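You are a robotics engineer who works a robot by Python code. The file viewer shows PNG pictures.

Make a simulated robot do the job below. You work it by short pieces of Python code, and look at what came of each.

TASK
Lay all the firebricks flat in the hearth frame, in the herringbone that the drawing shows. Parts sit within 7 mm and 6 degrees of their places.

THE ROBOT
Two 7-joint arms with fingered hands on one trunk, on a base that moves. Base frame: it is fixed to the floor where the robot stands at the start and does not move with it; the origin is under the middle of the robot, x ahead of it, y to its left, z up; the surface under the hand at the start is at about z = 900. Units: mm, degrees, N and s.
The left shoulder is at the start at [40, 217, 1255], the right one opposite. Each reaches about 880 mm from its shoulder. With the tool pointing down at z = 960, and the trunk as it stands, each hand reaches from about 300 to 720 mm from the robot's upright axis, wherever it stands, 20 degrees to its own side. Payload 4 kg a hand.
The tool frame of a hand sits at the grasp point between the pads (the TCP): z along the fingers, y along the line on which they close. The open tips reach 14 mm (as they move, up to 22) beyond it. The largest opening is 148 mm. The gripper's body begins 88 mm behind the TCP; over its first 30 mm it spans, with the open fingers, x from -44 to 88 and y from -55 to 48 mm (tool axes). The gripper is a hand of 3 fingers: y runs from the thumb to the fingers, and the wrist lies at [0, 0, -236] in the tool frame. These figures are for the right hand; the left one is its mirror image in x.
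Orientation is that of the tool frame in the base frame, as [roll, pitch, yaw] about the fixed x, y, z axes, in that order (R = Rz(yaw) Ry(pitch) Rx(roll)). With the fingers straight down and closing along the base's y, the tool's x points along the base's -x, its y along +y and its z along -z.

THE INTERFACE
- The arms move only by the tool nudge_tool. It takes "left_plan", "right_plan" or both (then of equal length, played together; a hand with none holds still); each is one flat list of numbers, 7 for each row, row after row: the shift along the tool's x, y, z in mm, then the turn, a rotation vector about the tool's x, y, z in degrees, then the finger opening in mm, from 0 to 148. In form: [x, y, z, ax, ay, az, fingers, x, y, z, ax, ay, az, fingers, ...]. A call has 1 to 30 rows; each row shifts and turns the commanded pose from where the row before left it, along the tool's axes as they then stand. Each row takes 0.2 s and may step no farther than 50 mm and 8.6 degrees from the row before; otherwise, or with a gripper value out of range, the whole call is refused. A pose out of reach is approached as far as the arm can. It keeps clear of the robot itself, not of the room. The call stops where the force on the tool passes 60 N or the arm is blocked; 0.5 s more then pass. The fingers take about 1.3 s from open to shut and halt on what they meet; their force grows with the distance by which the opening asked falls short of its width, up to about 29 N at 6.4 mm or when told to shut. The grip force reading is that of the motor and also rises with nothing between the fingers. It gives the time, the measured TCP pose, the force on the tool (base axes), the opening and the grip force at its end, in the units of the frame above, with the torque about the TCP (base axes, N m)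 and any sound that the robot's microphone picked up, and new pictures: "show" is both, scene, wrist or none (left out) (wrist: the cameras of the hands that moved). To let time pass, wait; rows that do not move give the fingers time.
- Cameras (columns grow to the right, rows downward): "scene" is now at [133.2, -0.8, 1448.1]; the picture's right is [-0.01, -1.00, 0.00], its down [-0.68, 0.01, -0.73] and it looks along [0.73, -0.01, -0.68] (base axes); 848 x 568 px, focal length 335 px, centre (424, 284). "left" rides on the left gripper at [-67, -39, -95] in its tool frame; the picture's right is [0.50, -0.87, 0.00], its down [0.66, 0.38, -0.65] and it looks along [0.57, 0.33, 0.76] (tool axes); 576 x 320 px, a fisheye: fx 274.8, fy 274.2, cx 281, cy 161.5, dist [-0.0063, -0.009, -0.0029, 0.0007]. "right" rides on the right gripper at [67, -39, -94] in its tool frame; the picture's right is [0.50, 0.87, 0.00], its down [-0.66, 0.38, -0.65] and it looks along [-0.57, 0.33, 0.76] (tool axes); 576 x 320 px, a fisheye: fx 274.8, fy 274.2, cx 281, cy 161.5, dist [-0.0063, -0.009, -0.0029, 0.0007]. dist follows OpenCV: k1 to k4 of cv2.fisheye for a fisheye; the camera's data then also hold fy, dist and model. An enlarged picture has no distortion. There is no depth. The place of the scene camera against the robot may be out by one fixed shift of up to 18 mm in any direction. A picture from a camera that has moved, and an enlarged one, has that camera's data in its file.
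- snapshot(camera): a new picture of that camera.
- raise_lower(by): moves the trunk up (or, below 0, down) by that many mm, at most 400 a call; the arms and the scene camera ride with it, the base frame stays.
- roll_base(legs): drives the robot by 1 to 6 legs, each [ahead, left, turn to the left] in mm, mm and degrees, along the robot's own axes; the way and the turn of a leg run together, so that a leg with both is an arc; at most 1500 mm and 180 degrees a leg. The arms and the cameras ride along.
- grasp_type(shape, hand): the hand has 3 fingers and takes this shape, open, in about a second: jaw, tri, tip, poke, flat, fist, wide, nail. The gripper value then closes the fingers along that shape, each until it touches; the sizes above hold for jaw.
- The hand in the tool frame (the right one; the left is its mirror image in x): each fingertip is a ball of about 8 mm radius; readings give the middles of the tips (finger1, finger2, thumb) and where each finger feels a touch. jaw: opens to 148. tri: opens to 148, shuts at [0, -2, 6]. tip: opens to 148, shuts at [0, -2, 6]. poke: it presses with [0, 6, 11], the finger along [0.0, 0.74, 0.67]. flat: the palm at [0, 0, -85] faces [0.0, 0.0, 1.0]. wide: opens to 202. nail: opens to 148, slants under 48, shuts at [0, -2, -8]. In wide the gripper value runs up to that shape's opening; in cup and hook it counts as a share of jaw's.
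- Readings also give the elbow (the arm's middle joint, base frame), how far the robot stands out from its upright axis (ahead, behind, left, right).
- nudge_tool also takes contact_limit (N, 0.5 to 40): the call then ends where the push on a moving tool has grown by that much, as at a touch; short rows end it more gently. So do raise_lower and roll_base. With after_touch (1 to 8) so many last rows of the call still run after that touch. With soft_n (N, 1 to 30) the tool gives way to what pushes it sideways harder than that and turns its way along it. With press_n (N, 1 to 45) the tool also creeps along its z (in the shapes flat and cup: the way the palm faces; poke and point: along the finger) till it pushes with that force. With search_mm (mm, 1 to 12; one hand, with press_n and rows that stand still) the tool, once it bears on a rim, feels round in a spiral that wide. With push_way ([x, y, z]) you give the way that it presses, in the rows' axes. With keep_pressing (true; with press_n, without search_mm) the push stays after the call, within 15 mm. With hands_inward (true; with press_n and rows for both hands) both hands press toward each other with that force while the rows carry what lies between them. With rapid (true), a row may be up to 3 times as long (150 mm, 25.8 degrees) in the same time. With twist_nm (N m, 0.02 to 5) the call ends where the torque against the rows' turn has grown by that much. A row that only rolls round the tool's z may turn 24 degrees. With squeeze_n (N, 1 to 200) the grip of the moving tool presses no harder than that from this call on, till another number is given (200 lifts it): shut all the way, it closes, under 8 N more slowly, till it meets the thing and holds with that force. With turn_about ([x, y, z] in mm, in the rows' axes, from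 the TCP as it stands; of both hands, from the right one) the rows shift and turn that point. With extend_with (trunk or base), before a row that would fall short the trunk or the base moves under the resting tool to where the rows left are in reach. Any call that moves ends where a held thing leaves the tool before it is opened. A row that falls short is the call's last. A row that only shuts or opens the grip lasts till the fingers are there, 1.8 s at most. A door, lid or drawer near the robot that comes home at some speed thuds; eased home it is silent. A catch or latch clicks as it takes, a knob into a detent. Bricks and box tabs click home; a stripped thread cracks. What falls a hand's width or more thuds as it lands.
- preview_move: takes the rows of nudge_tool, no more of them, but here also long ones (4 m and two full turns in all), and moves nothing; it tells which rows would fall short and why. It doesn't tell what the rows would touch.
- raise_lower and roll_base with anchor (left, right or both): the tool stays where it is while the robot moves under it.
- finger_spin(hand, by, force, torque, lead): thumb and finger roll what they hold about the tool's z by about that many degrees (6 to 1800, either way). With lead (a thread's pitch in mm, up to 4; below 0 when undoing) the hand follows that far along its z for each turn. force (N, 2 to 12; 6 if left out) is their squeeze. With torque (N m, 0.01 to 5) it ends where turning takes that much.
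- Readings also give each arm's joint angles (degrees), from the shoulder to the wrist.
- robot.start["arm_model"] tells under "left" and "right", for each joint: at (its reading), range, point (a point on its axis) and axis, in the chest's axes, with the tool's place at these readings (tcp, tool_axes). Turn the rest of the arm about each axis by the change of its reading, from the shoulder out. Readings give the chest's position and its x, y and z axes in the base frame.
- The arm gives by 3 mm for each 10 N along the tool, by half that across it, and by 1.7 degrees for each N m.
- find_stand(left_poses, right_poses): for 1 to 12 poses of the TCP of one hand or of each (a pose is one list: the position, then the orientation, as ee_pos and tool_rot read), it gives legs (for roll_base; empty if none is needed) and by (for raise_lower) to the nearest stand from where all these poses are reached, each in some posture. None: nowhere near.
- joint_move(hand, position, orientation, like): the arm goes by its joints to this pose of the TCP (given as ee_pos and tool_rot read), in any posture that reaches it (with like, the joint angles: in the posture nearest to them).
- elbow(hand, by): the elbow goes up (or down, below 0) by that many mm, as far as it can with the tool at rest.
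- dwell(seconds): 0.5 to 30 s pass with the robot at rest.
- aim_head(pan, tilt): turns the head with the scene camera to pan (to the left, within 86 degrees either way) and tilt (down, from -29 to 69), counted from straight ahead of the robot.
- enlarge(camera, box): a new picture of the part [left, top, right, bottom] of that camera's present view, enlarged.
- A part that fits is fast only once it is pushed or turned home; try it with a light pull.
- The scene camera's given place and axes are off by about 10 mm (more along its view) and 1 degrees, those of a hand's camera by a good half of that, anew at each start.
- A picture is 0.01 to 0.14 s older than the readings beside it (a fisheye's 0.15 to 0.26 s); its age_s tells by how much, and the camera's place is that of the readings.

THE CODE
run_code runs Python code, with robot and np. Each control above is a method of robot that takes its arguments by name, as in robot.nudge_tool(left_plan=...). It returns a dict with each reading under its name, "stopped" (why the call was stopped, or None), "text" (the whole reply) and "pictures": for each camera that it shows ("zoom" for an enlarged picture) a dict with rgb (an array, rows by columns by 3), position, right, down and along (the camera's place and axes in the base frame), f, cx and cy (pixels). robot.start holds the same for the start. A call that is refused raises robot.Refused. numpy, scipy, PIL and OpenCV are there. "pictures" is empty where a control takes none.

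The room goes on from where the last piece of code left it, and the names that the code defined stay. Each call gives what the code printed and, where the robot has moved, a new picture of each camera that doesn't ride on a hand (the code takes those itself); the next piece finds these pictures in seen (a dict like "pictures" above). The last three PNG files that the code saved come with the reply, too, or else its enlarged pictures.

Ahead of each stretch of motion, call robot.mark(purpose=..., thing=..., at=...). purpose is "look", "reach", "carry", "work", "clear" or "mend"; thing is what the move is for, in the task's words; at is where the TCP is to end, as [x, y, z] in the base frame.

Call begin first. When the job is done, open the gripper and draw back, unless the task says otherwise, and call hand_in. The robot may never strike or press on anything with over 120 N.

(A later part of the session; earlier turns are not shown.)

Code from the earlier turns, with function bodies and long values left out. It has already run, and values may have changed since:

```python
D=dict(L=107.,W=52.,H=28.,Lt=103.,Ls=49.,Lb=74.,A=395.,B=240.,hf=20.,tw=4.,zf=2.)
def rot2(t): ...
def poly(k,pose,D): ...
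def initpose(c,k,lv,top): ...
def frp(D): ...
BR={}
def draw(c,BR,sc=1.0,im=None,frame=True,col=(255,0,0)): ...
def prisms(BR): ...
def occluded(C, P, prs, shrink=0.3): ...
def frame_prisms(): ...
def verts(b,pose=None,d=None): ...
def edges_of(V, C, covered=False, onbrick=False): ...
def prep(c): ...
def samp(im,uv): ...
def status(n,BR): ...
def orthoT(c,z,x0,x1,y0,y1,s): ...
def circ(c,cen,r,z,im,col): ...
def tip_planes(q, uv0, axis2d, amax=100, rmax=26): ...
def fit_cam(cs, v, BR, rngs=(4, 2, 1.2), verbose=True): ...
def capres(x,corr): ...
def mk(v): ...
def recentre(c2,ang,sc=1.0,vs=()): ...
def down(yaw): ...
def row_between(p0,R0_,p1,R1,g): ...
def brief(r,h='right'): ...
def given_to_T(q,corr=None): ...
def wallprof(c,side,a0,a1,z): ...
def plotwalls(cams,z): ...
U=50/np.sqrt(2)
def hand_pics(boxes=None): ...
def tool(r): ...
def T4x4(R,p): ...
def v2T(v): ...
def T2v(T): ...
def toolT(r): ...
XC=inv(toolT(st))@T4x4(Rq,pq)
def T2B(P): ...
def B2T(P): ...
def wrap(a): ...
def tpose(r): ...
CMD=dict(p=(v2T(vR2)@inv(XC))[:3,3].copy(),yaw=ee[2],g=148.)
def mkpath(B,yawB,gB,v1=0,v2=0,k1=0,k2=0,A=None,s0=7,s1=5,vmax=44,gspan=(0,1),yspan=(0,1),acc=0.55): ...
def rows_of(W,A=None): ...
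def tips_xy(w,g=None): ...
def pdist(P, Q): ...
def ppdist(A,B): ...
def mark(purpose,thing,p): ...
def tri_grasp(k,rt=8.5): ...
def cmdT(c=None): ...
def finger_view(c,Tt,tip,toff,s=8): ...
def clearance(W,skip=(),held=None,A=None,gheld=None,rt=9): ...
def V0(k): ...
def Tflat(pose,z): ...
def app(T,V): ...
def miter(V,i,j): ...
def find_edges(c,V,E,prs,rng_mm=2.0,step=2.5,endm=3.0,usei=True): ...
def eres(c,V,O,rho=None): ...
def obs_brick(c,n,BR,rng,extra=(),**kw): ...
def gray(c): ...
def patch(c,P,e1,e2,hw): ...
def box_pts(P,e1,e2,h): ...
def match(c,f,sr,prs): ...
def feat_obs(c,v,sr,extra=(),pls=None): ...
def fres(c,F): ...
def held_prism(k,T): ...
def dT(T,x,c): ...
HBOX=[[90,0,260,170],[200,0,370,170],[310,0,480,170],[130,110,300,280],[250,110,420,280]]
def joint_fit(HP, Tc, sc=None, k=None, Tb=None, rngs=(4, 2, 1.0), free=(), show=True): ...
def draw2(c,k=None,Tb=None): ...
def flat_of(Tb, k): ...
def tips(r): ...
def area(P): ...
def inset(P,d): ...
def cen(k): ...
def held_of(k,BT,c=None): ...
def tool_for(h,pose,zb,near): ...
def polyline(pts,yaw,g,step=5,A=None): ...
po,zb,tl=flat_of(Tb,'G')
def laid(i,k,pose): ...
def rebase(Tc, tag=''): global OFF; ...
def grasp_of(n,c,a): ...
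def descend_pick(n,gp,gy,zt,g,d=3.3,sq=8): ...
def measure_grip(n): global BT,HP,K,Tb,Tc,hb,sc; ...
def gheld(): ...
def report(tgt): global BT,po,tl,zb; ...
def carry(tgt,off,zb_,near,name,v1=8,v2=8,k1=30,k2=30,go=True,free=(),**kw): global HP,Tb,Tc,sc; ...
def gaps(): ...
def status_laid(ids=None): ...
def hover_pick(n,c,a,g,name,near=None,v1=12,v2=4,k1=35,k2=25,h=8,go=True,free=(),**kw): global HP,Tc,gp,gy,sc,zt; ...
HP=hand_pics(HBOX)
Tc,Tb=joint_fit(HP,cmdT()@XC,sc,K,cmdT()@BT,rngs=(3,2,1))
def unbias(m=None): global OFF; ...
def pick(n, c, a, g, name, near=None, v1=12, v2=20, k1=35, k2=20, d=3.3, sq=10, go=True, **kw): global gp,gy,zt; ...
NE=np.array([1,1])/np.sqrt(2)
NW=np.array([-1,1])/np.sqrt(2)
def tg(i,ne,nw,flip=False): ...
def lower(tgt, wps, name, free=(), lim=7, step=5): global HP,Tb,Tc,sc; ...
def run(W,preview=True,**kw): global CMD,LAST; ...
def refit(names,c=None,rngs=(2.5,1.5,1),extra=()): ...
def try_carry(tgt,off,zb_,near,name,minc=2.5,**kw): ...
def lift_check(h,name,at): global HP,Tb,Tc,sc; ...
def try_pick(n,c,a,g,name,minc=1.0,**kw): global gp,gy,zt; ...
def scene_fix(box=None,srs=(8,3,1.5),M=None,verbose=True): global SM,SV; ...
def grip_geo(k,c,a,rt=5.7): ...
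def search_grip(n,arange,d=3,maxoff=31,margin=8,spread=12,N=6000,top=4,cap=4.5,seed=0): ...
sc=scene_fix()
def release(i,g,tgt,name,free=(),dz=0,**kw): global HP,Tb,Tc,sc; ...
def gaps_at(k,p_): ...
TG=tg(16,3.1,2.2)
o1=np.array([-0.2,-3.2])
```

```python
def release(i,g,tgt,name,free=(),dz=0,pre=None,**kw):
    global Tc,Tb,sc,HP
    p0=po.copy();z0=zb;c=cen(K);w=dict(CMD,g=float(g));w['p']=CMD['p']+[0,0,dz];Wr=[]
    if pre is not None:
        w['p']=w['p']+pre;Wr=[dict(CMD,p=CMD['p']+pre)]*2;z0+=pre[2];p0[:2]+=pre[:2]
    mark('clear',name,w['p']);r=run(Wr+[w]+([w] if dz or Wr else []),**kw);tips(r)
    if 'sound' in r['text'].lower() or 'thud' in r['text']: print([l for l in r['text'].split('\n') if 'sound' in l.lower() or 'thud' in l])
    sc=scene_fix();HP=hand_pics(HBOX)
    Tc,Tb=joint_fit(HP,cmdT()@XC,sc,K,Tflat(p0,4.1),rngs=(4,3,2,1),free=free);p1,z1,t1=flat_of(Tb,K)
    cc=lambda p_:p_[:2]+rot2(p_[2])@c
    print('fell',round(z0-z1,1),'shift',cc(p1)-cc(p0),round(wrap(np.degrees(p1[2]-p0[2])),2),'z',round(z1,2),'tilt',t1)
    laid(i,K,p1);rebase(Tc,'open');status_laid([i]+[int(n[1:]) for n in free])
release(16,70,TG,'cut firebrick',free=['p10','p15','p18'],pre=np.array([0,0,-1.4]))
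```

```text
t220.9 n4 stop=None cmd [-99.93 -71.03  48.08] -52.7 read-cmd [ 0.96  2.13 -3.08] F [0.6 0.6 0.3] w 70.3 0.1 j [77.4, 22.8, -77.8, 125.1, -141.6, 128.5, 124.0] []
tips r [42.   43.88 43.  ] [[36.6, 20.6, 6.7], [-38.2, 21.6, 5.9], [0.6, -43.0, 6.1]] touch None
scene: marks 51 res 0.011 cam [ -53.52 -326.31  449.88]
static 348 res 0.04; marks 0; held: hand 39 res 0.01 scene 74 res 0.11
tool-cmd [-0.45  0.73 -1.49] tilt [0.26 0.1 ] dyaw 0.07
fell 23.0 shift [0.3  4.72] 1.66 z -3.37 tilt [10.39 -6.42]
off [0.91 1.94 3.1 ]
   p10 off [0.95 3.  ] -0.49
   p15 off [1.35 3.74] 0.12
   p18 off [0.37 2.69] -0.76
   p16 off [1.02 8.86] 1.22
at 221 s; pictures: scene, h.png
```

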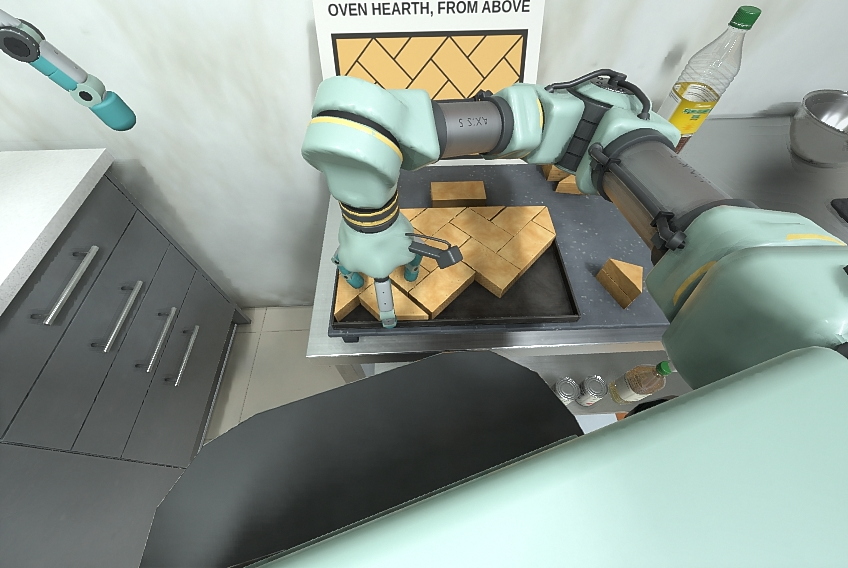

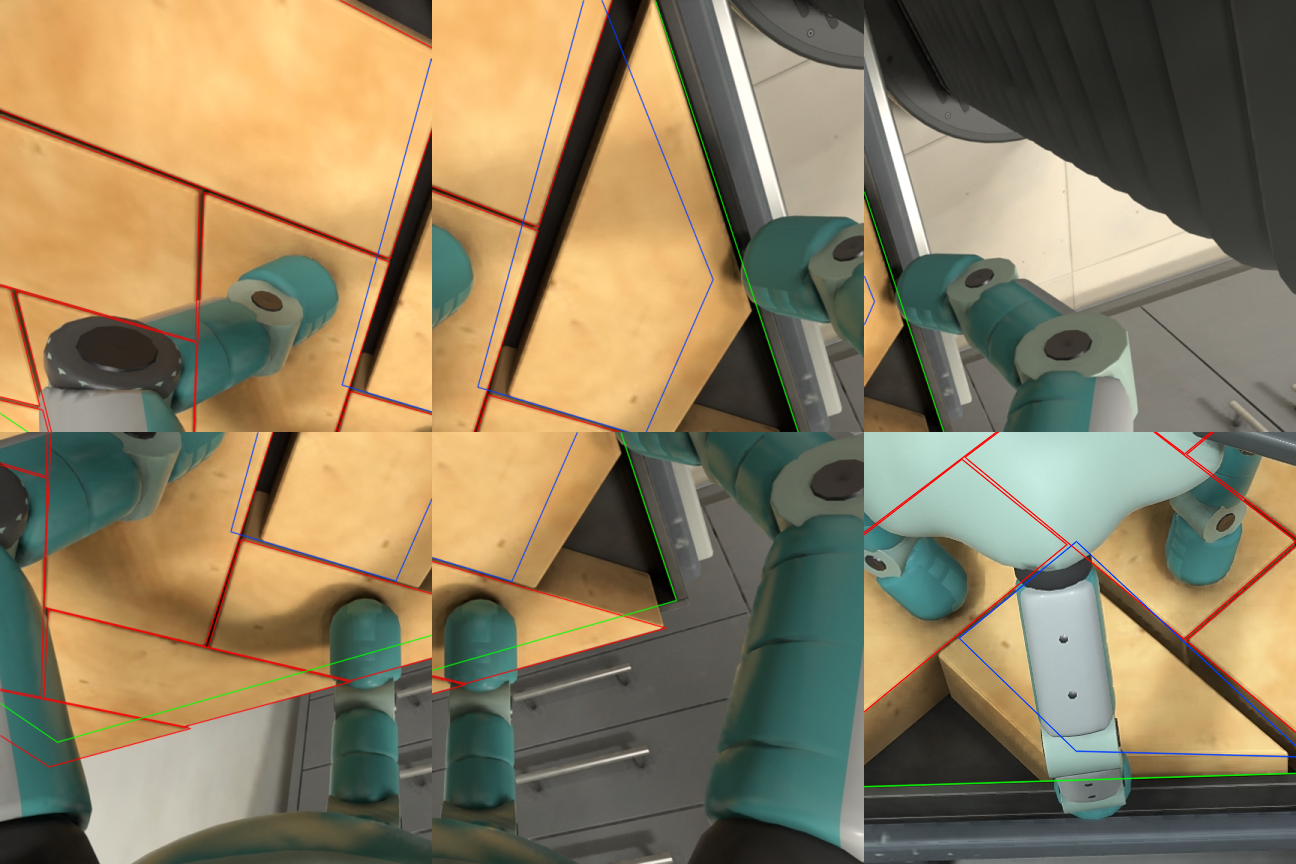

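```python
def refit3(i,k,p0,free=(),rngs=(4,3,2,1)):
    global Tc,Tb
    BR.pop(f'p{i}',None)
    Tc,Tb=joint_fit(HP,cmdT()@XC,sc,k,Tflat(p0,4.1),rngs=rngs,free=free);p1,z1,t1=flat_of(Tb,k)
    print('z',round(z1,2),'tilt',t1,gaps_at(k,p1));laid(i,k,p1);status_laid([i])
refit3(16,'B',tg(16,-2,2.5))
```

```text
static 470 res 0.04; marks 0; held: hand 158 res 0.02 scene 149 res 0.05
tool-cmd [-0.01 -0.08  0.05] tilt [0.3  0.11] dyaw 0.06
z 4.01 tilt [-0.39 -0.09] {'p10': 5.28, 'p15': 0.55, 'p18': 5.94, 'F': -0.01}
   p16 off [-2.68  0.33] -1.09
at 221 s; pictures: h.png
```

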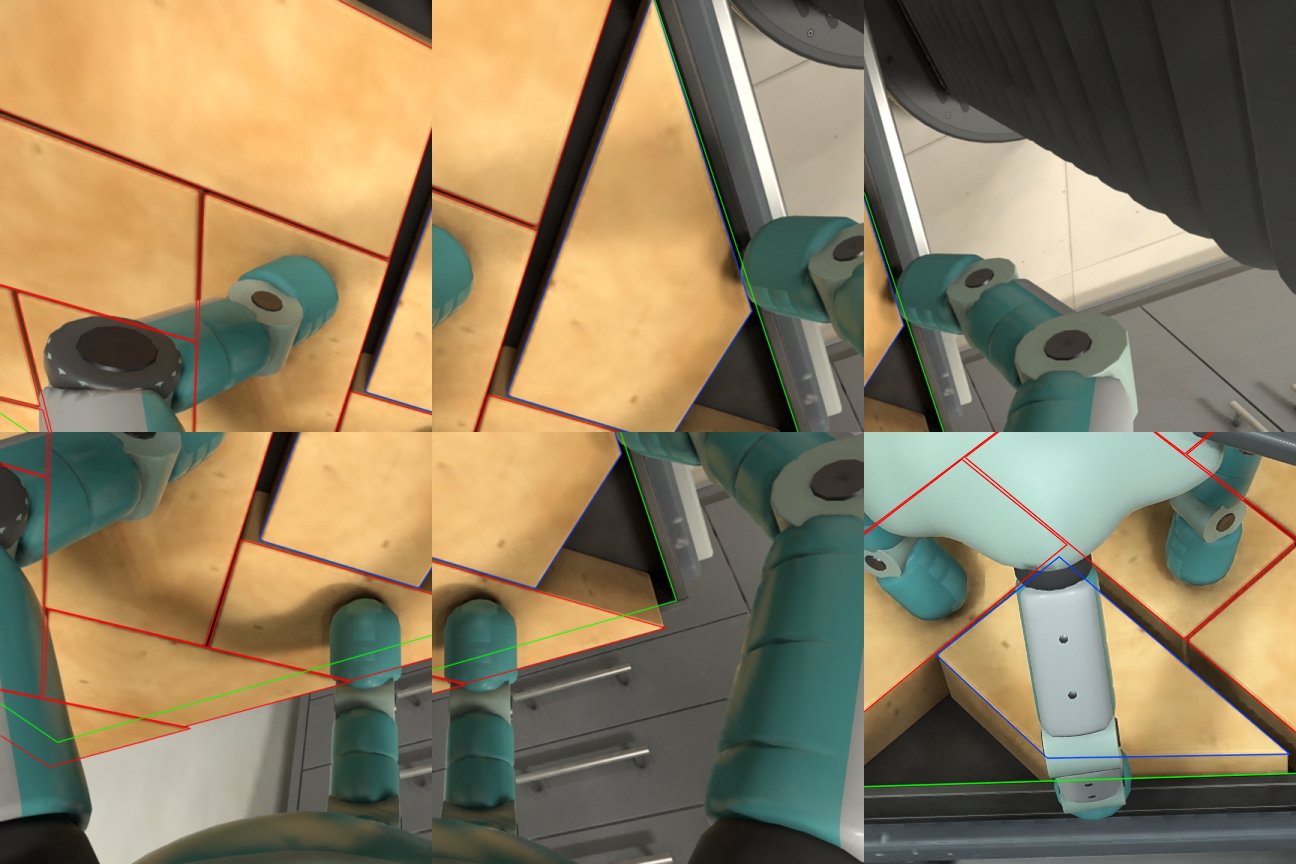

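```python
OFFM=np.array([0.7,1.6,0.9])
c_t,a_t,r_t=tri_grasp('S',5.5);print(c_t,r_t)
print(try_pick('S2u',c_t,45,42,'triangle firebrick',near=-45,k1=35,k2=30,v1=12,v2=26,d=2.3,sq=7))
```

```text
[13.66 13.66] 19.83768107580637
17 yaw -44.8 [(3.4, 'tip-p10'), (13.9, 'tip-p10'), (23.5, 'tip-p10'), (29.9, 'tip-p10'), (35.2, 'tip-p10'), (39.9, 'tip-p11'), (43.9, 'tip-p11'), (47.0, 'tip-p12'), (49.2, 'tip-p5'), (50.4, 'tip-p7'), (44.1, 'tip-S2u'), (28.1, 'tip-S2u'), (24.9, 'tip-S2u'), (21.4, 'tip-S2u'), (11.3, 'tip-S2u'), (5.7, 'tip-S2u'), (5.4, 'tip-S2u')] at grip: others [(15.6, 'tip-S3l')] own [14.4 14.4 14.7]
t225.6 n17 stop=None cmd [222.32 217.39  54.08] -44.8 read-cmd [2.71 1.62 0.02] F [-0.7 -0.5  0.3] w 41.2 0.0 j [87.4, 56.2, -86.0, 73.2, -128.0, 111.2, 42.6] []
t227.1 n1 stop=None cmd [222.32 217.39  54.08] -44.8 read-cmd [ 2.36  1.73 -0.28] F [0.3 0.3 0.6] w 24.4 6.9 j [87.4, 56.2, -86.0, 73.2, -127.9, 111.2, 42.7] []
tips r [21.68 19.8  19.32] [[18.5, 11.3, 6.3], [-16.4, 11.1, 6.1], [0.9, -19.3, 6.3]] touch [[13.9, 6.5, 6.2], [-12.7, 7.0, 5.6], [0.0, -12.3, 5.8]]
scene: marks 82 res 0.011 cam [ -51.43 -325.51  449.77]
static 269 res 0.11; marks 11 res 0.41; held: hand 124 res 0.05 scene 55 res 0.05
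tool-cmd [ 0.86 -0.21  0.54] tilt [-0.08 -0.1 ] dyaw 0.08
brick moved [-0.88 -1.12] -0.26 z 0.59 tilt [-0.99 -0.11] depth 2.35
off [1.56 1.39 1.44]
True
at 227 s; pictures: scene, h.png
```

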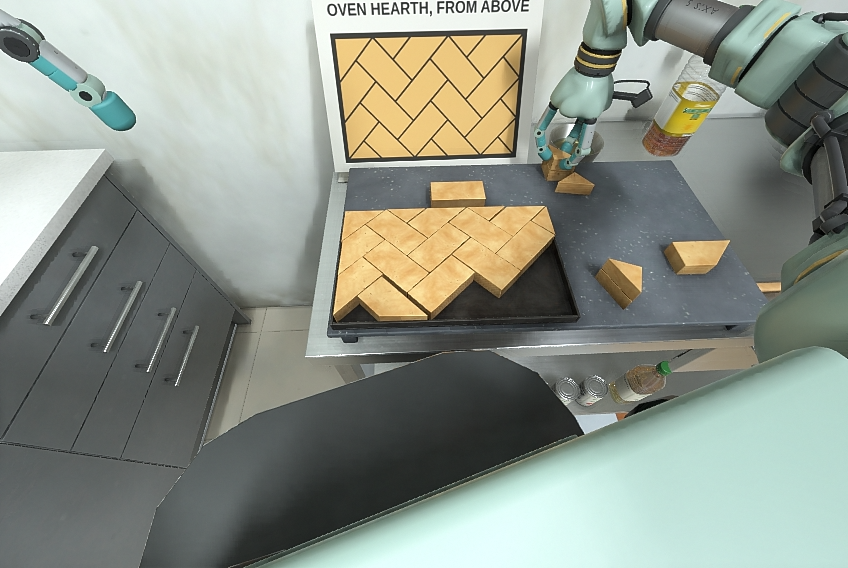

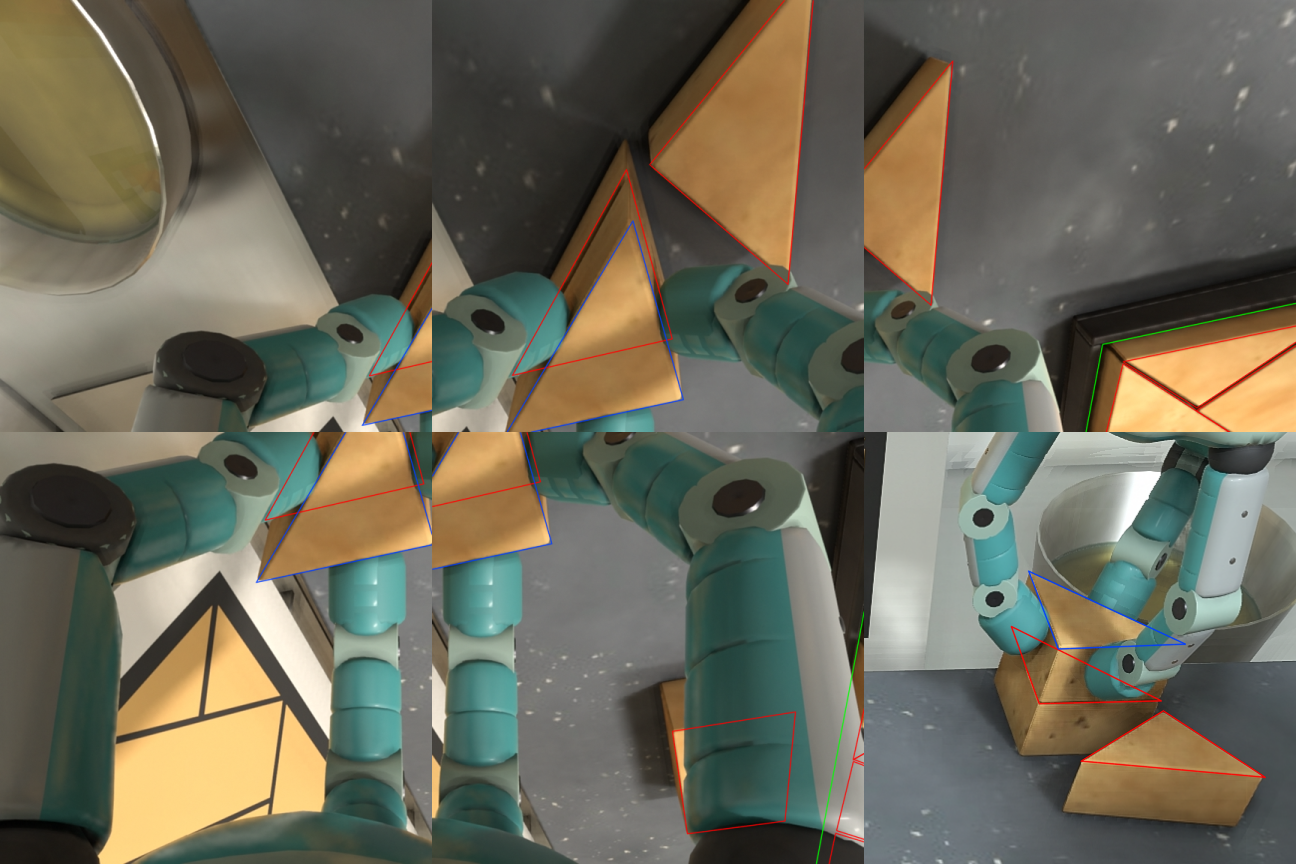

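```python
refit(['p16','p13','p8','p12']);status_laid([16,13,8,12])
TG=tg(14,1.4,2.4);print(gaps_at('S',TG));o1=np.array([-1.0,-5.5])
unbias(np.array([0.8,1.8,3.3]))
print(try_carry(TG,o1,35,-90,'triangle firebrick',v1=12,v2=8,k1=20,k2=22,free=['p13','p8','p12']))
```

```text
p16 185 res 0.04 moved [ 0.09 -0.06] 0.05
p13 160 res 0.04 moved [0.07 0.2 ] 0.01
p8 94 res 0.06 moved [ 0.07 -0.67] -0.06
p12 187 res 0.12 moved [0.13 0.23] -0.15
   p8 off [ 0.57 -0.68] 0.08
   p13 off [-0.56  1.06] -0.32
   p12 off [0.71 2.36] -0.3
   p16 off [-2.59  0.28] -1.04
{'p8': 0.97, 'p13': -0.06, 'R': 1.42}
11 yaw -89.7 [(6.0, 'brick-S2l'), (16.2, 'brick-S2l'), (24.0, 'brick-S2l'), (28.5, 'brick-S3l'), (27.8, 'brick-p7'), (27.7, 'brick-p7'), (27.1, 'brick-p13'), (24.9, 'brick-p13'), (21.3, 'brick-p13'), (14.3, 'brick-p13'), (6.5, 'brick-p13')]
t229.9 n11 stop=None cmd [161.86  -3.41  63.83] -89.7 read-cmd [ 1.15  2.08 -0.63] F [ 0.5  0.  -0.7] w 24.1 6.9 j [76.0, 70.6, -71.8, 131.4, -130.7, 119.4, 125.9] []
tips r [20.22 20.78 19.32] [[17.9, 9.4, 5.4], [-18.1, 10.2, 5.8], [0.9, -19.3, 6.3]] touch [[14.4, 5.3, 6.7], [-13.9, 5.9, 6.2], [1.5, -14.2, 6.2]]
scene: marks 64 res 0.011 cam [ -51.38 -326.61  449.88]
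static 354 res 0.05; marks 13 res 0.10; held: hand 131 res 0.06 scene 89 res 0.08
tool-cmd [-0.09 -0.93  2.17] tilt [ 0.31 -0.22] dyaw 0.32
brick-target [-0.75 -6.3 ] -0.22 bottom 36.63 tilt [ 0.71 -0.33] slip [-0.18 -0.26  0.54] tcp z 66.0
off [0.71 0.87 5.47]
gaps {'p13': 4.19, 'R': 2.04}
   p8 off [ 0.88 -0.46] 0.08
   p13 off [-0.65  1.11] -0.11
   p12 off [0.66 2.34] -0.47
True
at 230 s; pictures: scene, h.png
```

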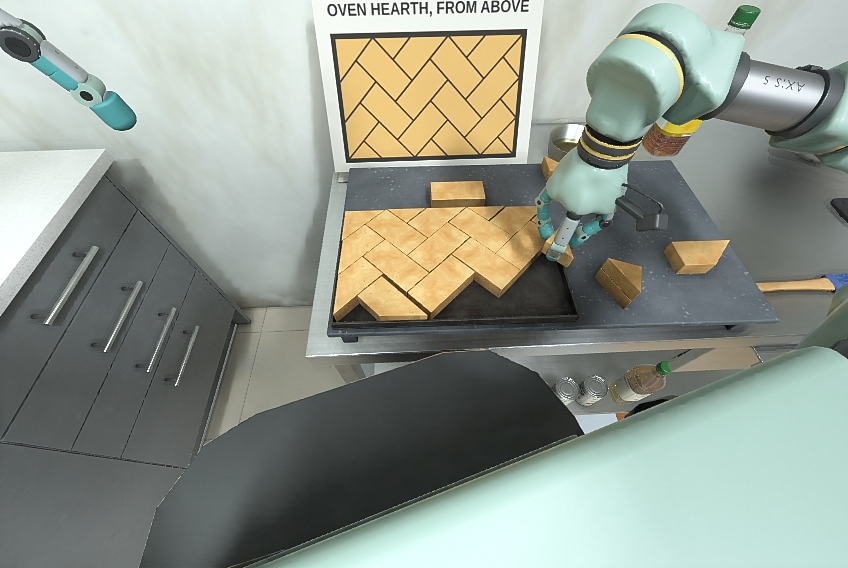

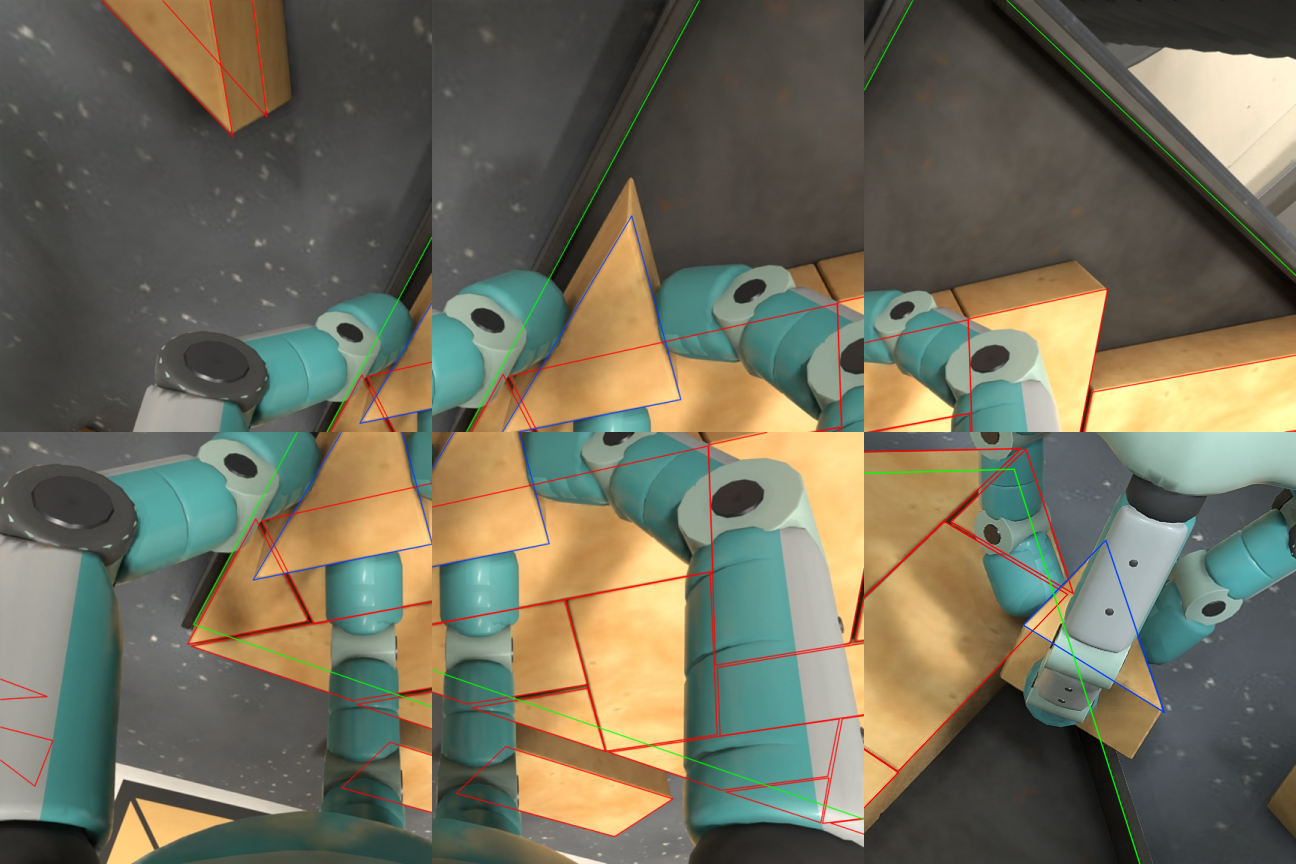

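```python
lower(TG,[([-0.7,-5.5],62),([-0.7,-5],55),([-0.5,-2.5],49),([-0.2,0.2],47.7)],'triangle firebrick',free=['p13','p8'],lim=6)
```

```text
t231.5 n6 stop=None cmd [162.32   2.16  47.7 ] -89.4 read-cmd [ 2.82  0.5  -3.5 ] F [-0.6 -0.9  1.5] w 24.4 6.9 j [73.2, 70.5, -72.5, 130.2, -132.0, 116.4, 126.2] []
tips r [20.22 20.78 19.32] [[17.9, 9.4, 5.4], [-18.1, 10.2, 5.8], [0.9, -19.3, 6.3]] touch [[14.7, 6.4, 6.2], [-14.3, 7.6, 7.4], [0.0, -13.9, 6.2]]
scene: marks 66 res 0.011 cam [ -51.4  -326.82  449.9 ]
static 404 res 0.11; marks 12 res 0.07; held: hand 138 res 0.08 scene 89 res 0.06
tool-cmd [ 0.19 -2.63 -1.22] tilt [ 0.34 -0.3 ] dyaw 0.13
brick-target [ 0.27 -2.48] 0.61 bottom 17.55 tilt [0.96 1.21] slip [ 0.03 -0.27 -0.44] tcp z 46.48
off [ 0.9  -1.75  4.24]
gaps {'p8': 3.09, 'p13': 1.77, 'R': 0.79}
   p8 off [ 0.53 -0.35] 0.14
   p13 off [-0.62  1.1 ] -0.15
at 232 s; pictures: scene, h.png
```

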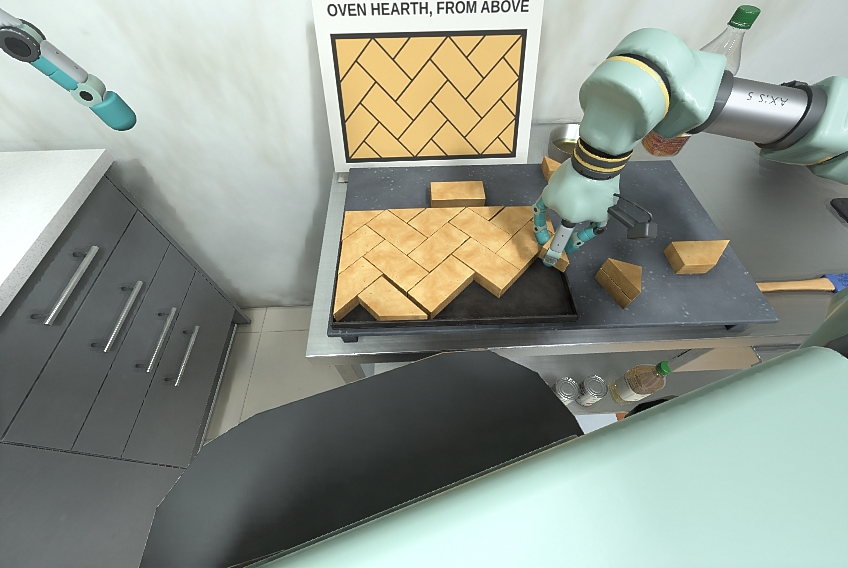

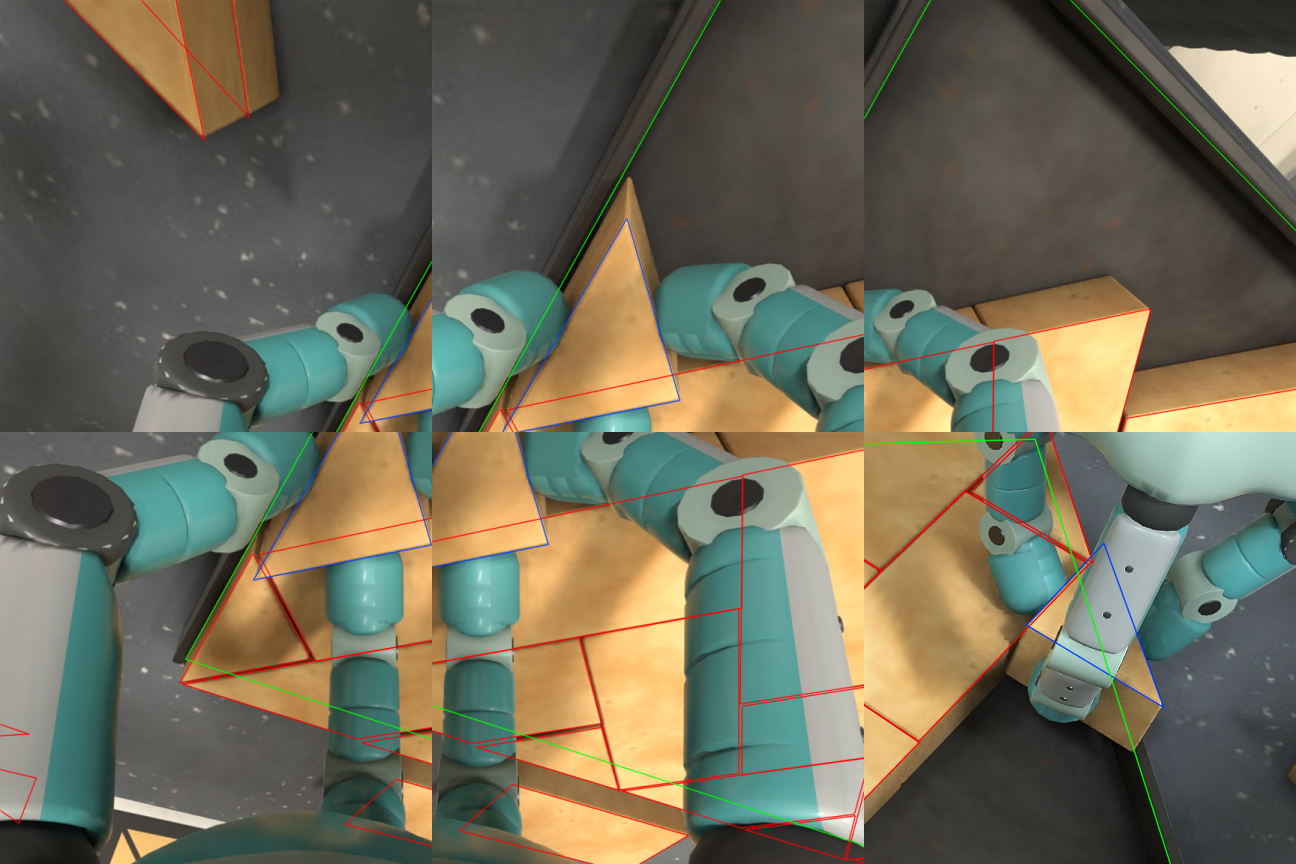

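```python
lower(TG,[([-0.5,-0.2],47.4)],'triangle firebrick',free=['p13','p8'],lim=6)
```

```text
t232.1 n1 stop=None cmd [161.74   1.83  47.4 ] -90.0 read-cmd [ 2.08  3.46 -2.3 ] F [ 2.3 -1.3 -1.5] w 24.5 7.0 j [73.3, 70.2, -72.5, 129.7, -132.0, 116.6, 126.3] []
tips r [20.22 20.78 19.32] [[17.9, 9.4, 5.4], [-18.1, 10.2, 5.8], [0.9, -19.3, 6.3]] touch [[14.1, 6.0, 5.3], [-14.4, 5.9, 5.7], [-0.2, -14.3, 5.9]]
scene: marks 65 res 0.01 cam [ -51.34 -327.05  449.88]
static 403 res 0.12; marks 12 res 0.06; held: hand 119 res 0.07 scene 78 res 0.17
tool-cmd [ 0.76 -0.54 -1.08] tilt [ 0.3  -0.25] dyaw 0.63
brick-target [0.05 0.09] 1.12 bottom 16.42 tilt [1.16 1.38] slip [-0.81  0.19  0.97] tcp z 46.32
off [ 1.66 -2.3   3.17]
gaps {'p8': 1.42, 'p13': -0.46, 'R': 0.71}
   p8 off [ 0.52 -0.35] 0.16
   p13 off [-0.62  1.12] -0.14
at 232 s; pictures: scene, h.png
```

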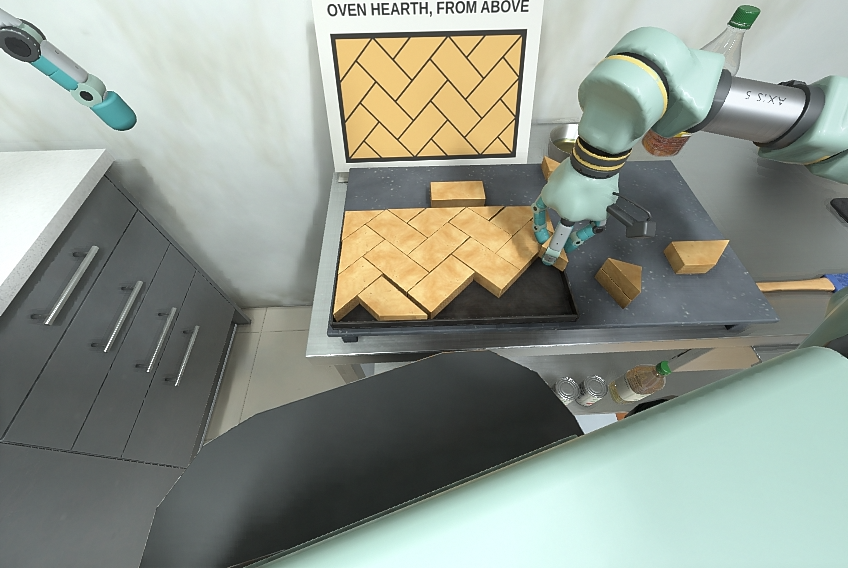

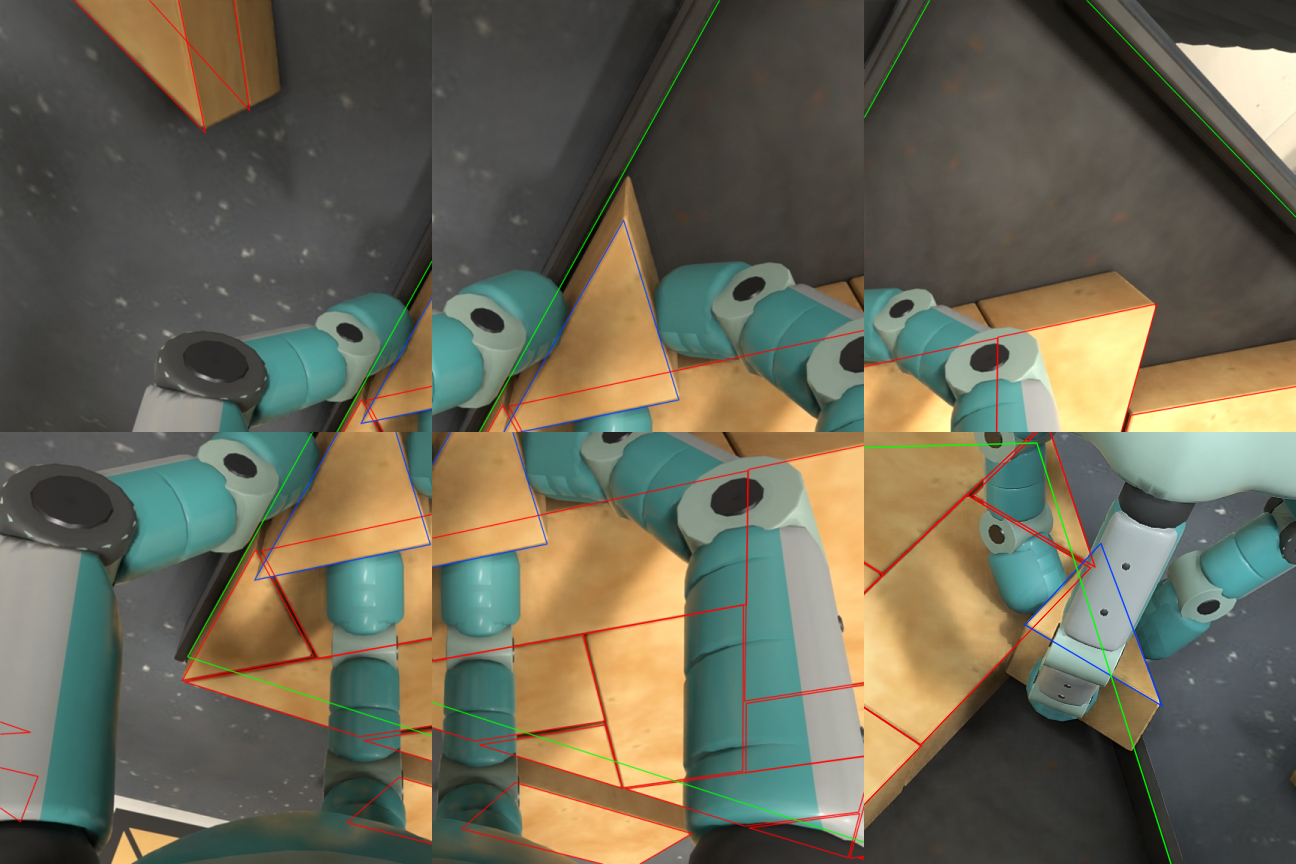

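```python
release(14,35,TG,'triangle firebrick',free=['p13','p8'])
```

```text
t233.4 n1 stop=None cmd [162.49   1.29  46.32] -90.0 read-cmd [ 0.92  4.3  -0.92] F [0.6 0.2 0.6] w 35.2 0.1 j [73.3, 70.2, -72.5, 129.6, -132.1, 116.6, 126.3] []
tips r [24.74 25.05 26.1 ] [[21.9, 11.5, 5.1], [-22.2, 11.6, 5.3], [-0.1, -26.1, 6.4]] touch [None, [-21.6, 11.5, 15.3], None]
scene: marks 65 res 0.011 cam [ -51.47 -326.78  449.91]
static 495 res 0.09; marks 13 res 0.04; held: hand 147 res 0.02 scene 84 res 0.08
tool-cmd [-1.37  2.31  0.35] tilt [ 0.29 -0.26] dyaw 0.29
fell 12.6 shift [ 1.28 -1.29] -1.07 z 3.83 tilt [-0.42  0.02]
off [0.29 0.02 3.52]
   p8 off [ 0.55 -0.37] 0.11
   p13 off [-0.6   1.12] -0.33
   p14 off [0.63 1.49] 0.05
at 233 s; pictures: scene, h.png
```

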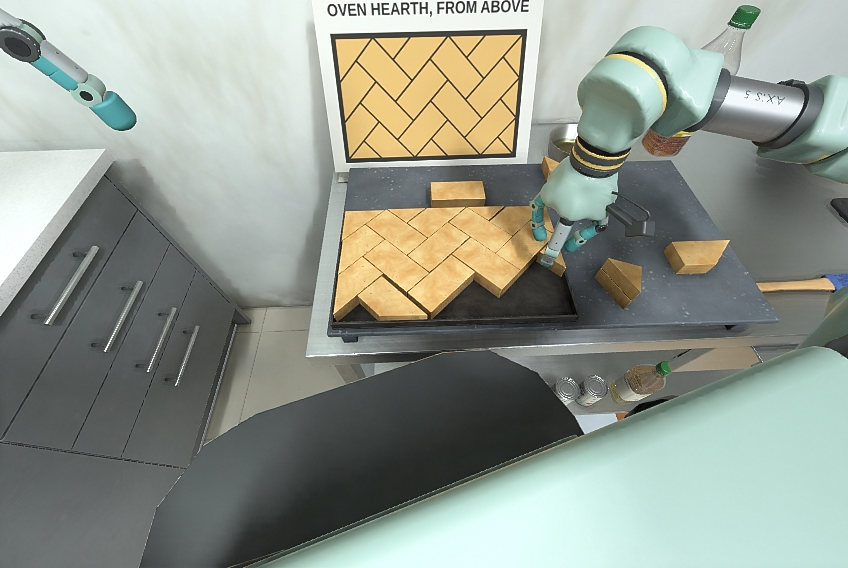

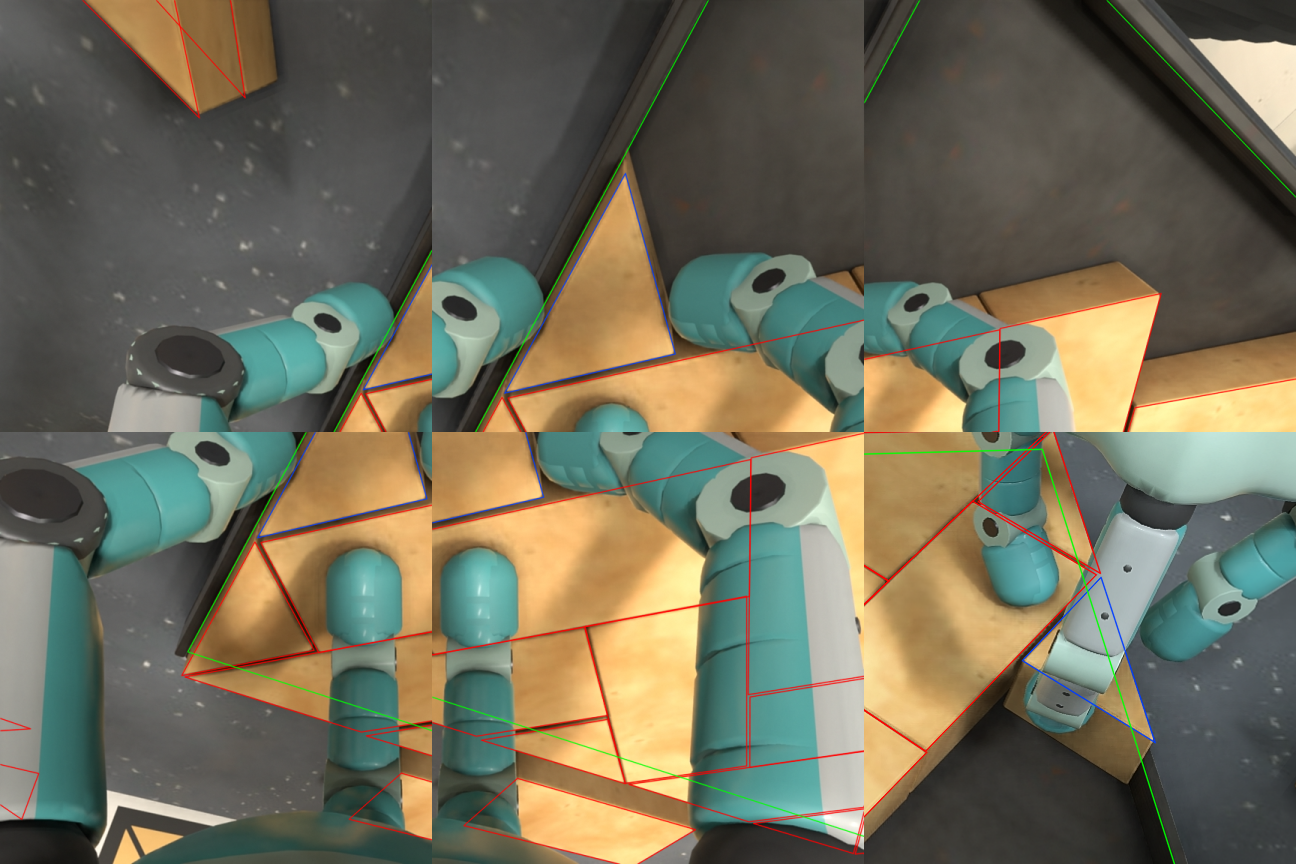

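```python
print(D, BR['F1l']['pose'], [ (n,poly(BR[n]['k'],BR[n]['pose'],D)[:,1].max().round(1)) for n in['p3','p4','p5','p6']])
unbias(np.array([1.2,1.6,1.2]))
hover_pick('F1l',[-16.3,3.2],60,67,'full firebrick',near=-30,v1=12,v2=6,k1=18,k2=18,h=3.5,go=False)
```

```text
{'L': 98.41607565751741, 'W': 48.445429692736305, 'H': 25.188597754346464, 'Lt': 97.41519202234215, 'Ls': 47.6, 'Lb': 68.2307291720932, 'A': 361.55, 'B': 220.13, 'hf': 17.5, 'tw': 4.0, 'zf': 4.0} [ 24.83 154.2   -0.  ] [('p3', np.float64(106.4)), ('p4', np.float64(106.3)), ('p5', np.float64(105.7)), ('p6', np.float64(106.2))]
12 yaw -30.0 [(3.6, 'tip-p13'), (13.4, 'tip-p13'), (19.9, 'tip-p13'), (22.4, 'tip-p13'), (23.4, 'tip-p13'), (23.4, 'tip-p5'), (22.7, 'tip-p5'), (21.3, 'tip-p5'), (18.8, 'tip-p6'), (15.9, 'tip-p6'), (14.9, 'tip-p4'), (8.2, 'tip-F1l')] at grip: others [(1.0, 'tip-p4')] own [ 8.5  8.6 14.9]
at 233 s; pictures: none, as the robot has not moved
```

```python
hover_pick('F1l',[-16.6,2.6],60,68,'full firebrick',near=-30,v1=12,v2=6,k1=22,k2=22,h=4,free=['F1l','p4','p6'])
print(BR['F1l']['pose'],CMD,tips_xy(CMD))
```

```text
12 yaw -30.0 [(3.6, 'tip-p13'), (13.9, 'tip-p13'), (21.7, 'tip-p13'), (25.0, 'tip-p13'), (26.4, 'tip-p13'), (26.7, 'tip-p5'), (25.9, 'tip-p5'), (24.3, 'tip-p5'), (21.3, 'tip-p6'), (17.6, 'tip-p6'), (15.1, 'tip-p4'), (9.1, 'tip-F1l')] at grip: others [(0.0, 'tip-p4')] own [ 9.6  9.4 14.8]
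t236.7 n12 stop=None cmd [  8.23 156.81  46.69] -30.0 read-cmd [-0.21  0.04  1.71] F [-0.3 -0.8  0.5] w 67.2 0.1 j [86.7, 38.4, -86.2, 88.3, -129.2, 112.1, 60.3] []
scene: marks 71 res 0.012 cam [ -52.72 -325.69  449.79]
static 612 res 0.10; marks 5 res 0.40
tool-cmd [-0.23 -1.66  2.4 ] tilt [ 0.27 -0.01] dyaw -0.0
off [ 0.97 -0.06  3.6 ]
   p4 off [1.41 0.74] -0.24
   p6 off [-0.4  0.8] 0.29
[ 24.86 154.38  -0.  ] {'p': array([  8.  , 155.15,  49.09]), 'yaw': -30.049064047735214, 'g': 68.0} [[ 28.97 118.76]
 [-34.   155.19]
 [ 29.03 191.51]]
at 237 s; pictures: scene, h.png
```

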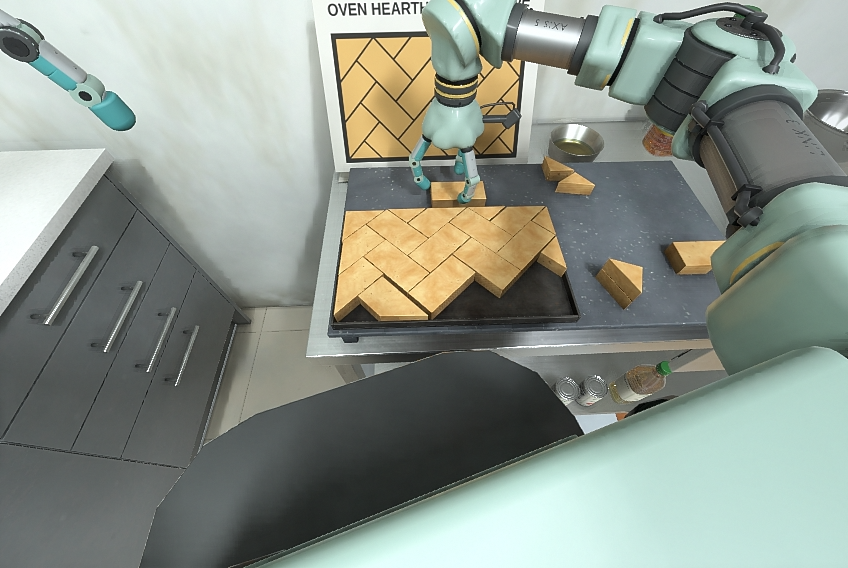

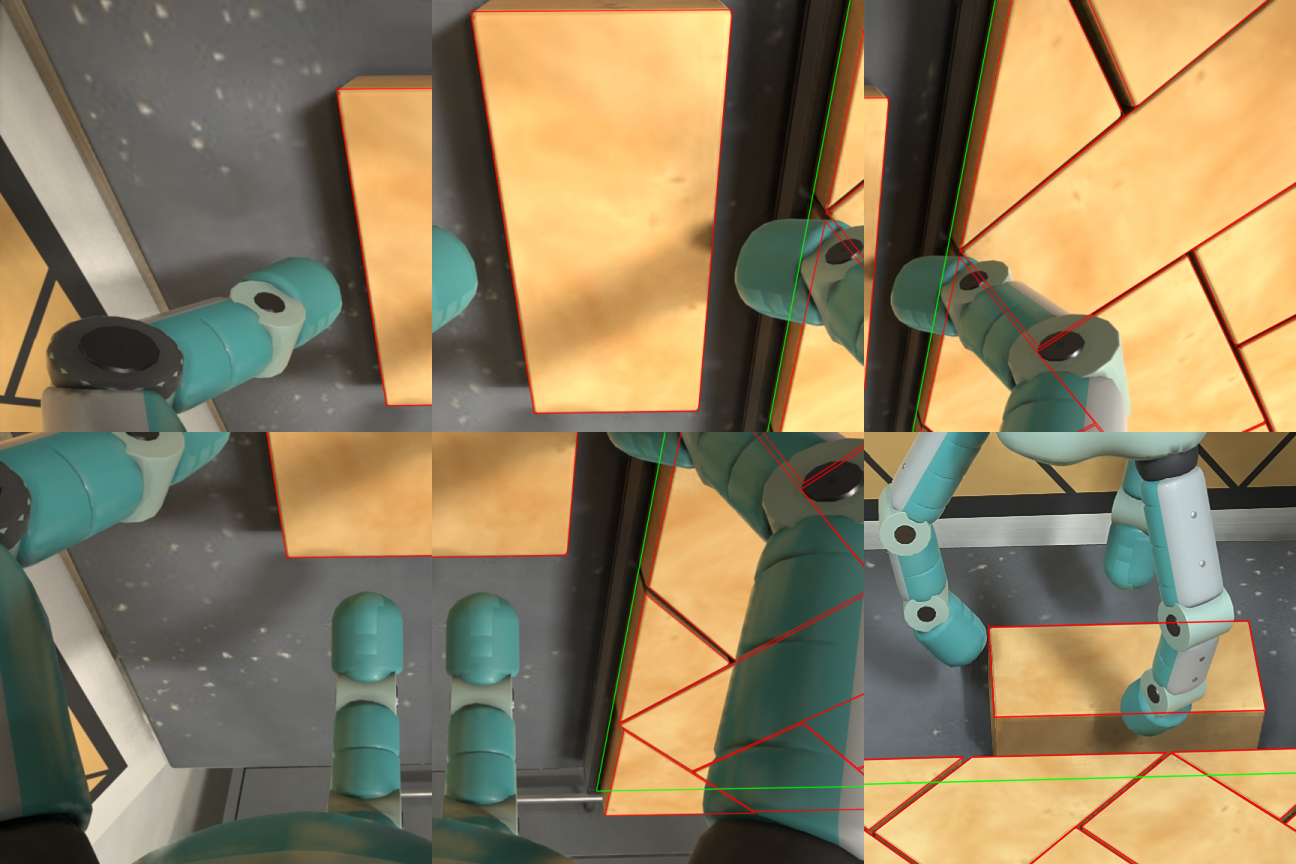

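```python
W=polyline([[8.0,157.3,44],[8.0,157.6,37],[8.0,159.8,29.0]],-30,68,step=5)
print(clearance(W,skip=['F1l']))
mark('reach','full firebrick',W[-1]['p']);r=run(W,contact_limit=6);tips(r)
sc=scene_fix();HP=hand_pics(HBOX)
Tc,_=joint_fit(HP,cmdT()@XC,sc,rngs=(5,3,2,1),free=['F1l','p4','p6']);rebase(Tc,'lowpick');status_laid([4,6]);print(BR['F1l']['pose'],CMD,tips_xy(CMD))
```

```text
[(9.0, 'tip-p4'), (8.4, 'tip-p4'), (6.5, 'tip-p4'), (4.8, 'tip-p4'), (3.4, 'tip-p4'), (3.0, 'tip-p4')]
t238.4 n6 stop=None cmd [  8.  159.8  29. ] -30.0 read-cmd [ 1.16  2.62 -1.4 ] F [ 0.3 -1.1 -2. ] w 67.6 0.1 j [84.5, 37.9, -86.3, 86.8, -129.7, 109.9, 60.3] []
tips r [40.98 41.28 41.  ] [[35.6, 20.3, 5.4], [-35.6, 20.9, 6.3], [0.1, -41.0, 6.4]] touch [[33.4, 15.0, 6.6], None, None]
scene: marks 72 res 0.011 cam [ -52.58 -325.85  449.74]
static 522 res 0.10; marks 2 res 0.45
tool-cmd [ 0.68 -0.48  1.15] tilt [ 0.26 -0.12] dyaw -0.11
off [ 1.64 -0.54  4.75]
   p4 off [1.41 0.67] -0.2
   p6 off [-0.45  0.74] 0.25
[ 24.85 154.39  -0.  ] {'p': array([  8.68, 159.32,  30.15]), 'yaw': -30.0, 'g': 68} [[ 29.68 122.95]
 [-33.32 159.32]
 [ 29.68 195.7 ]]
at 238 s; pictures: scene, h.png
```

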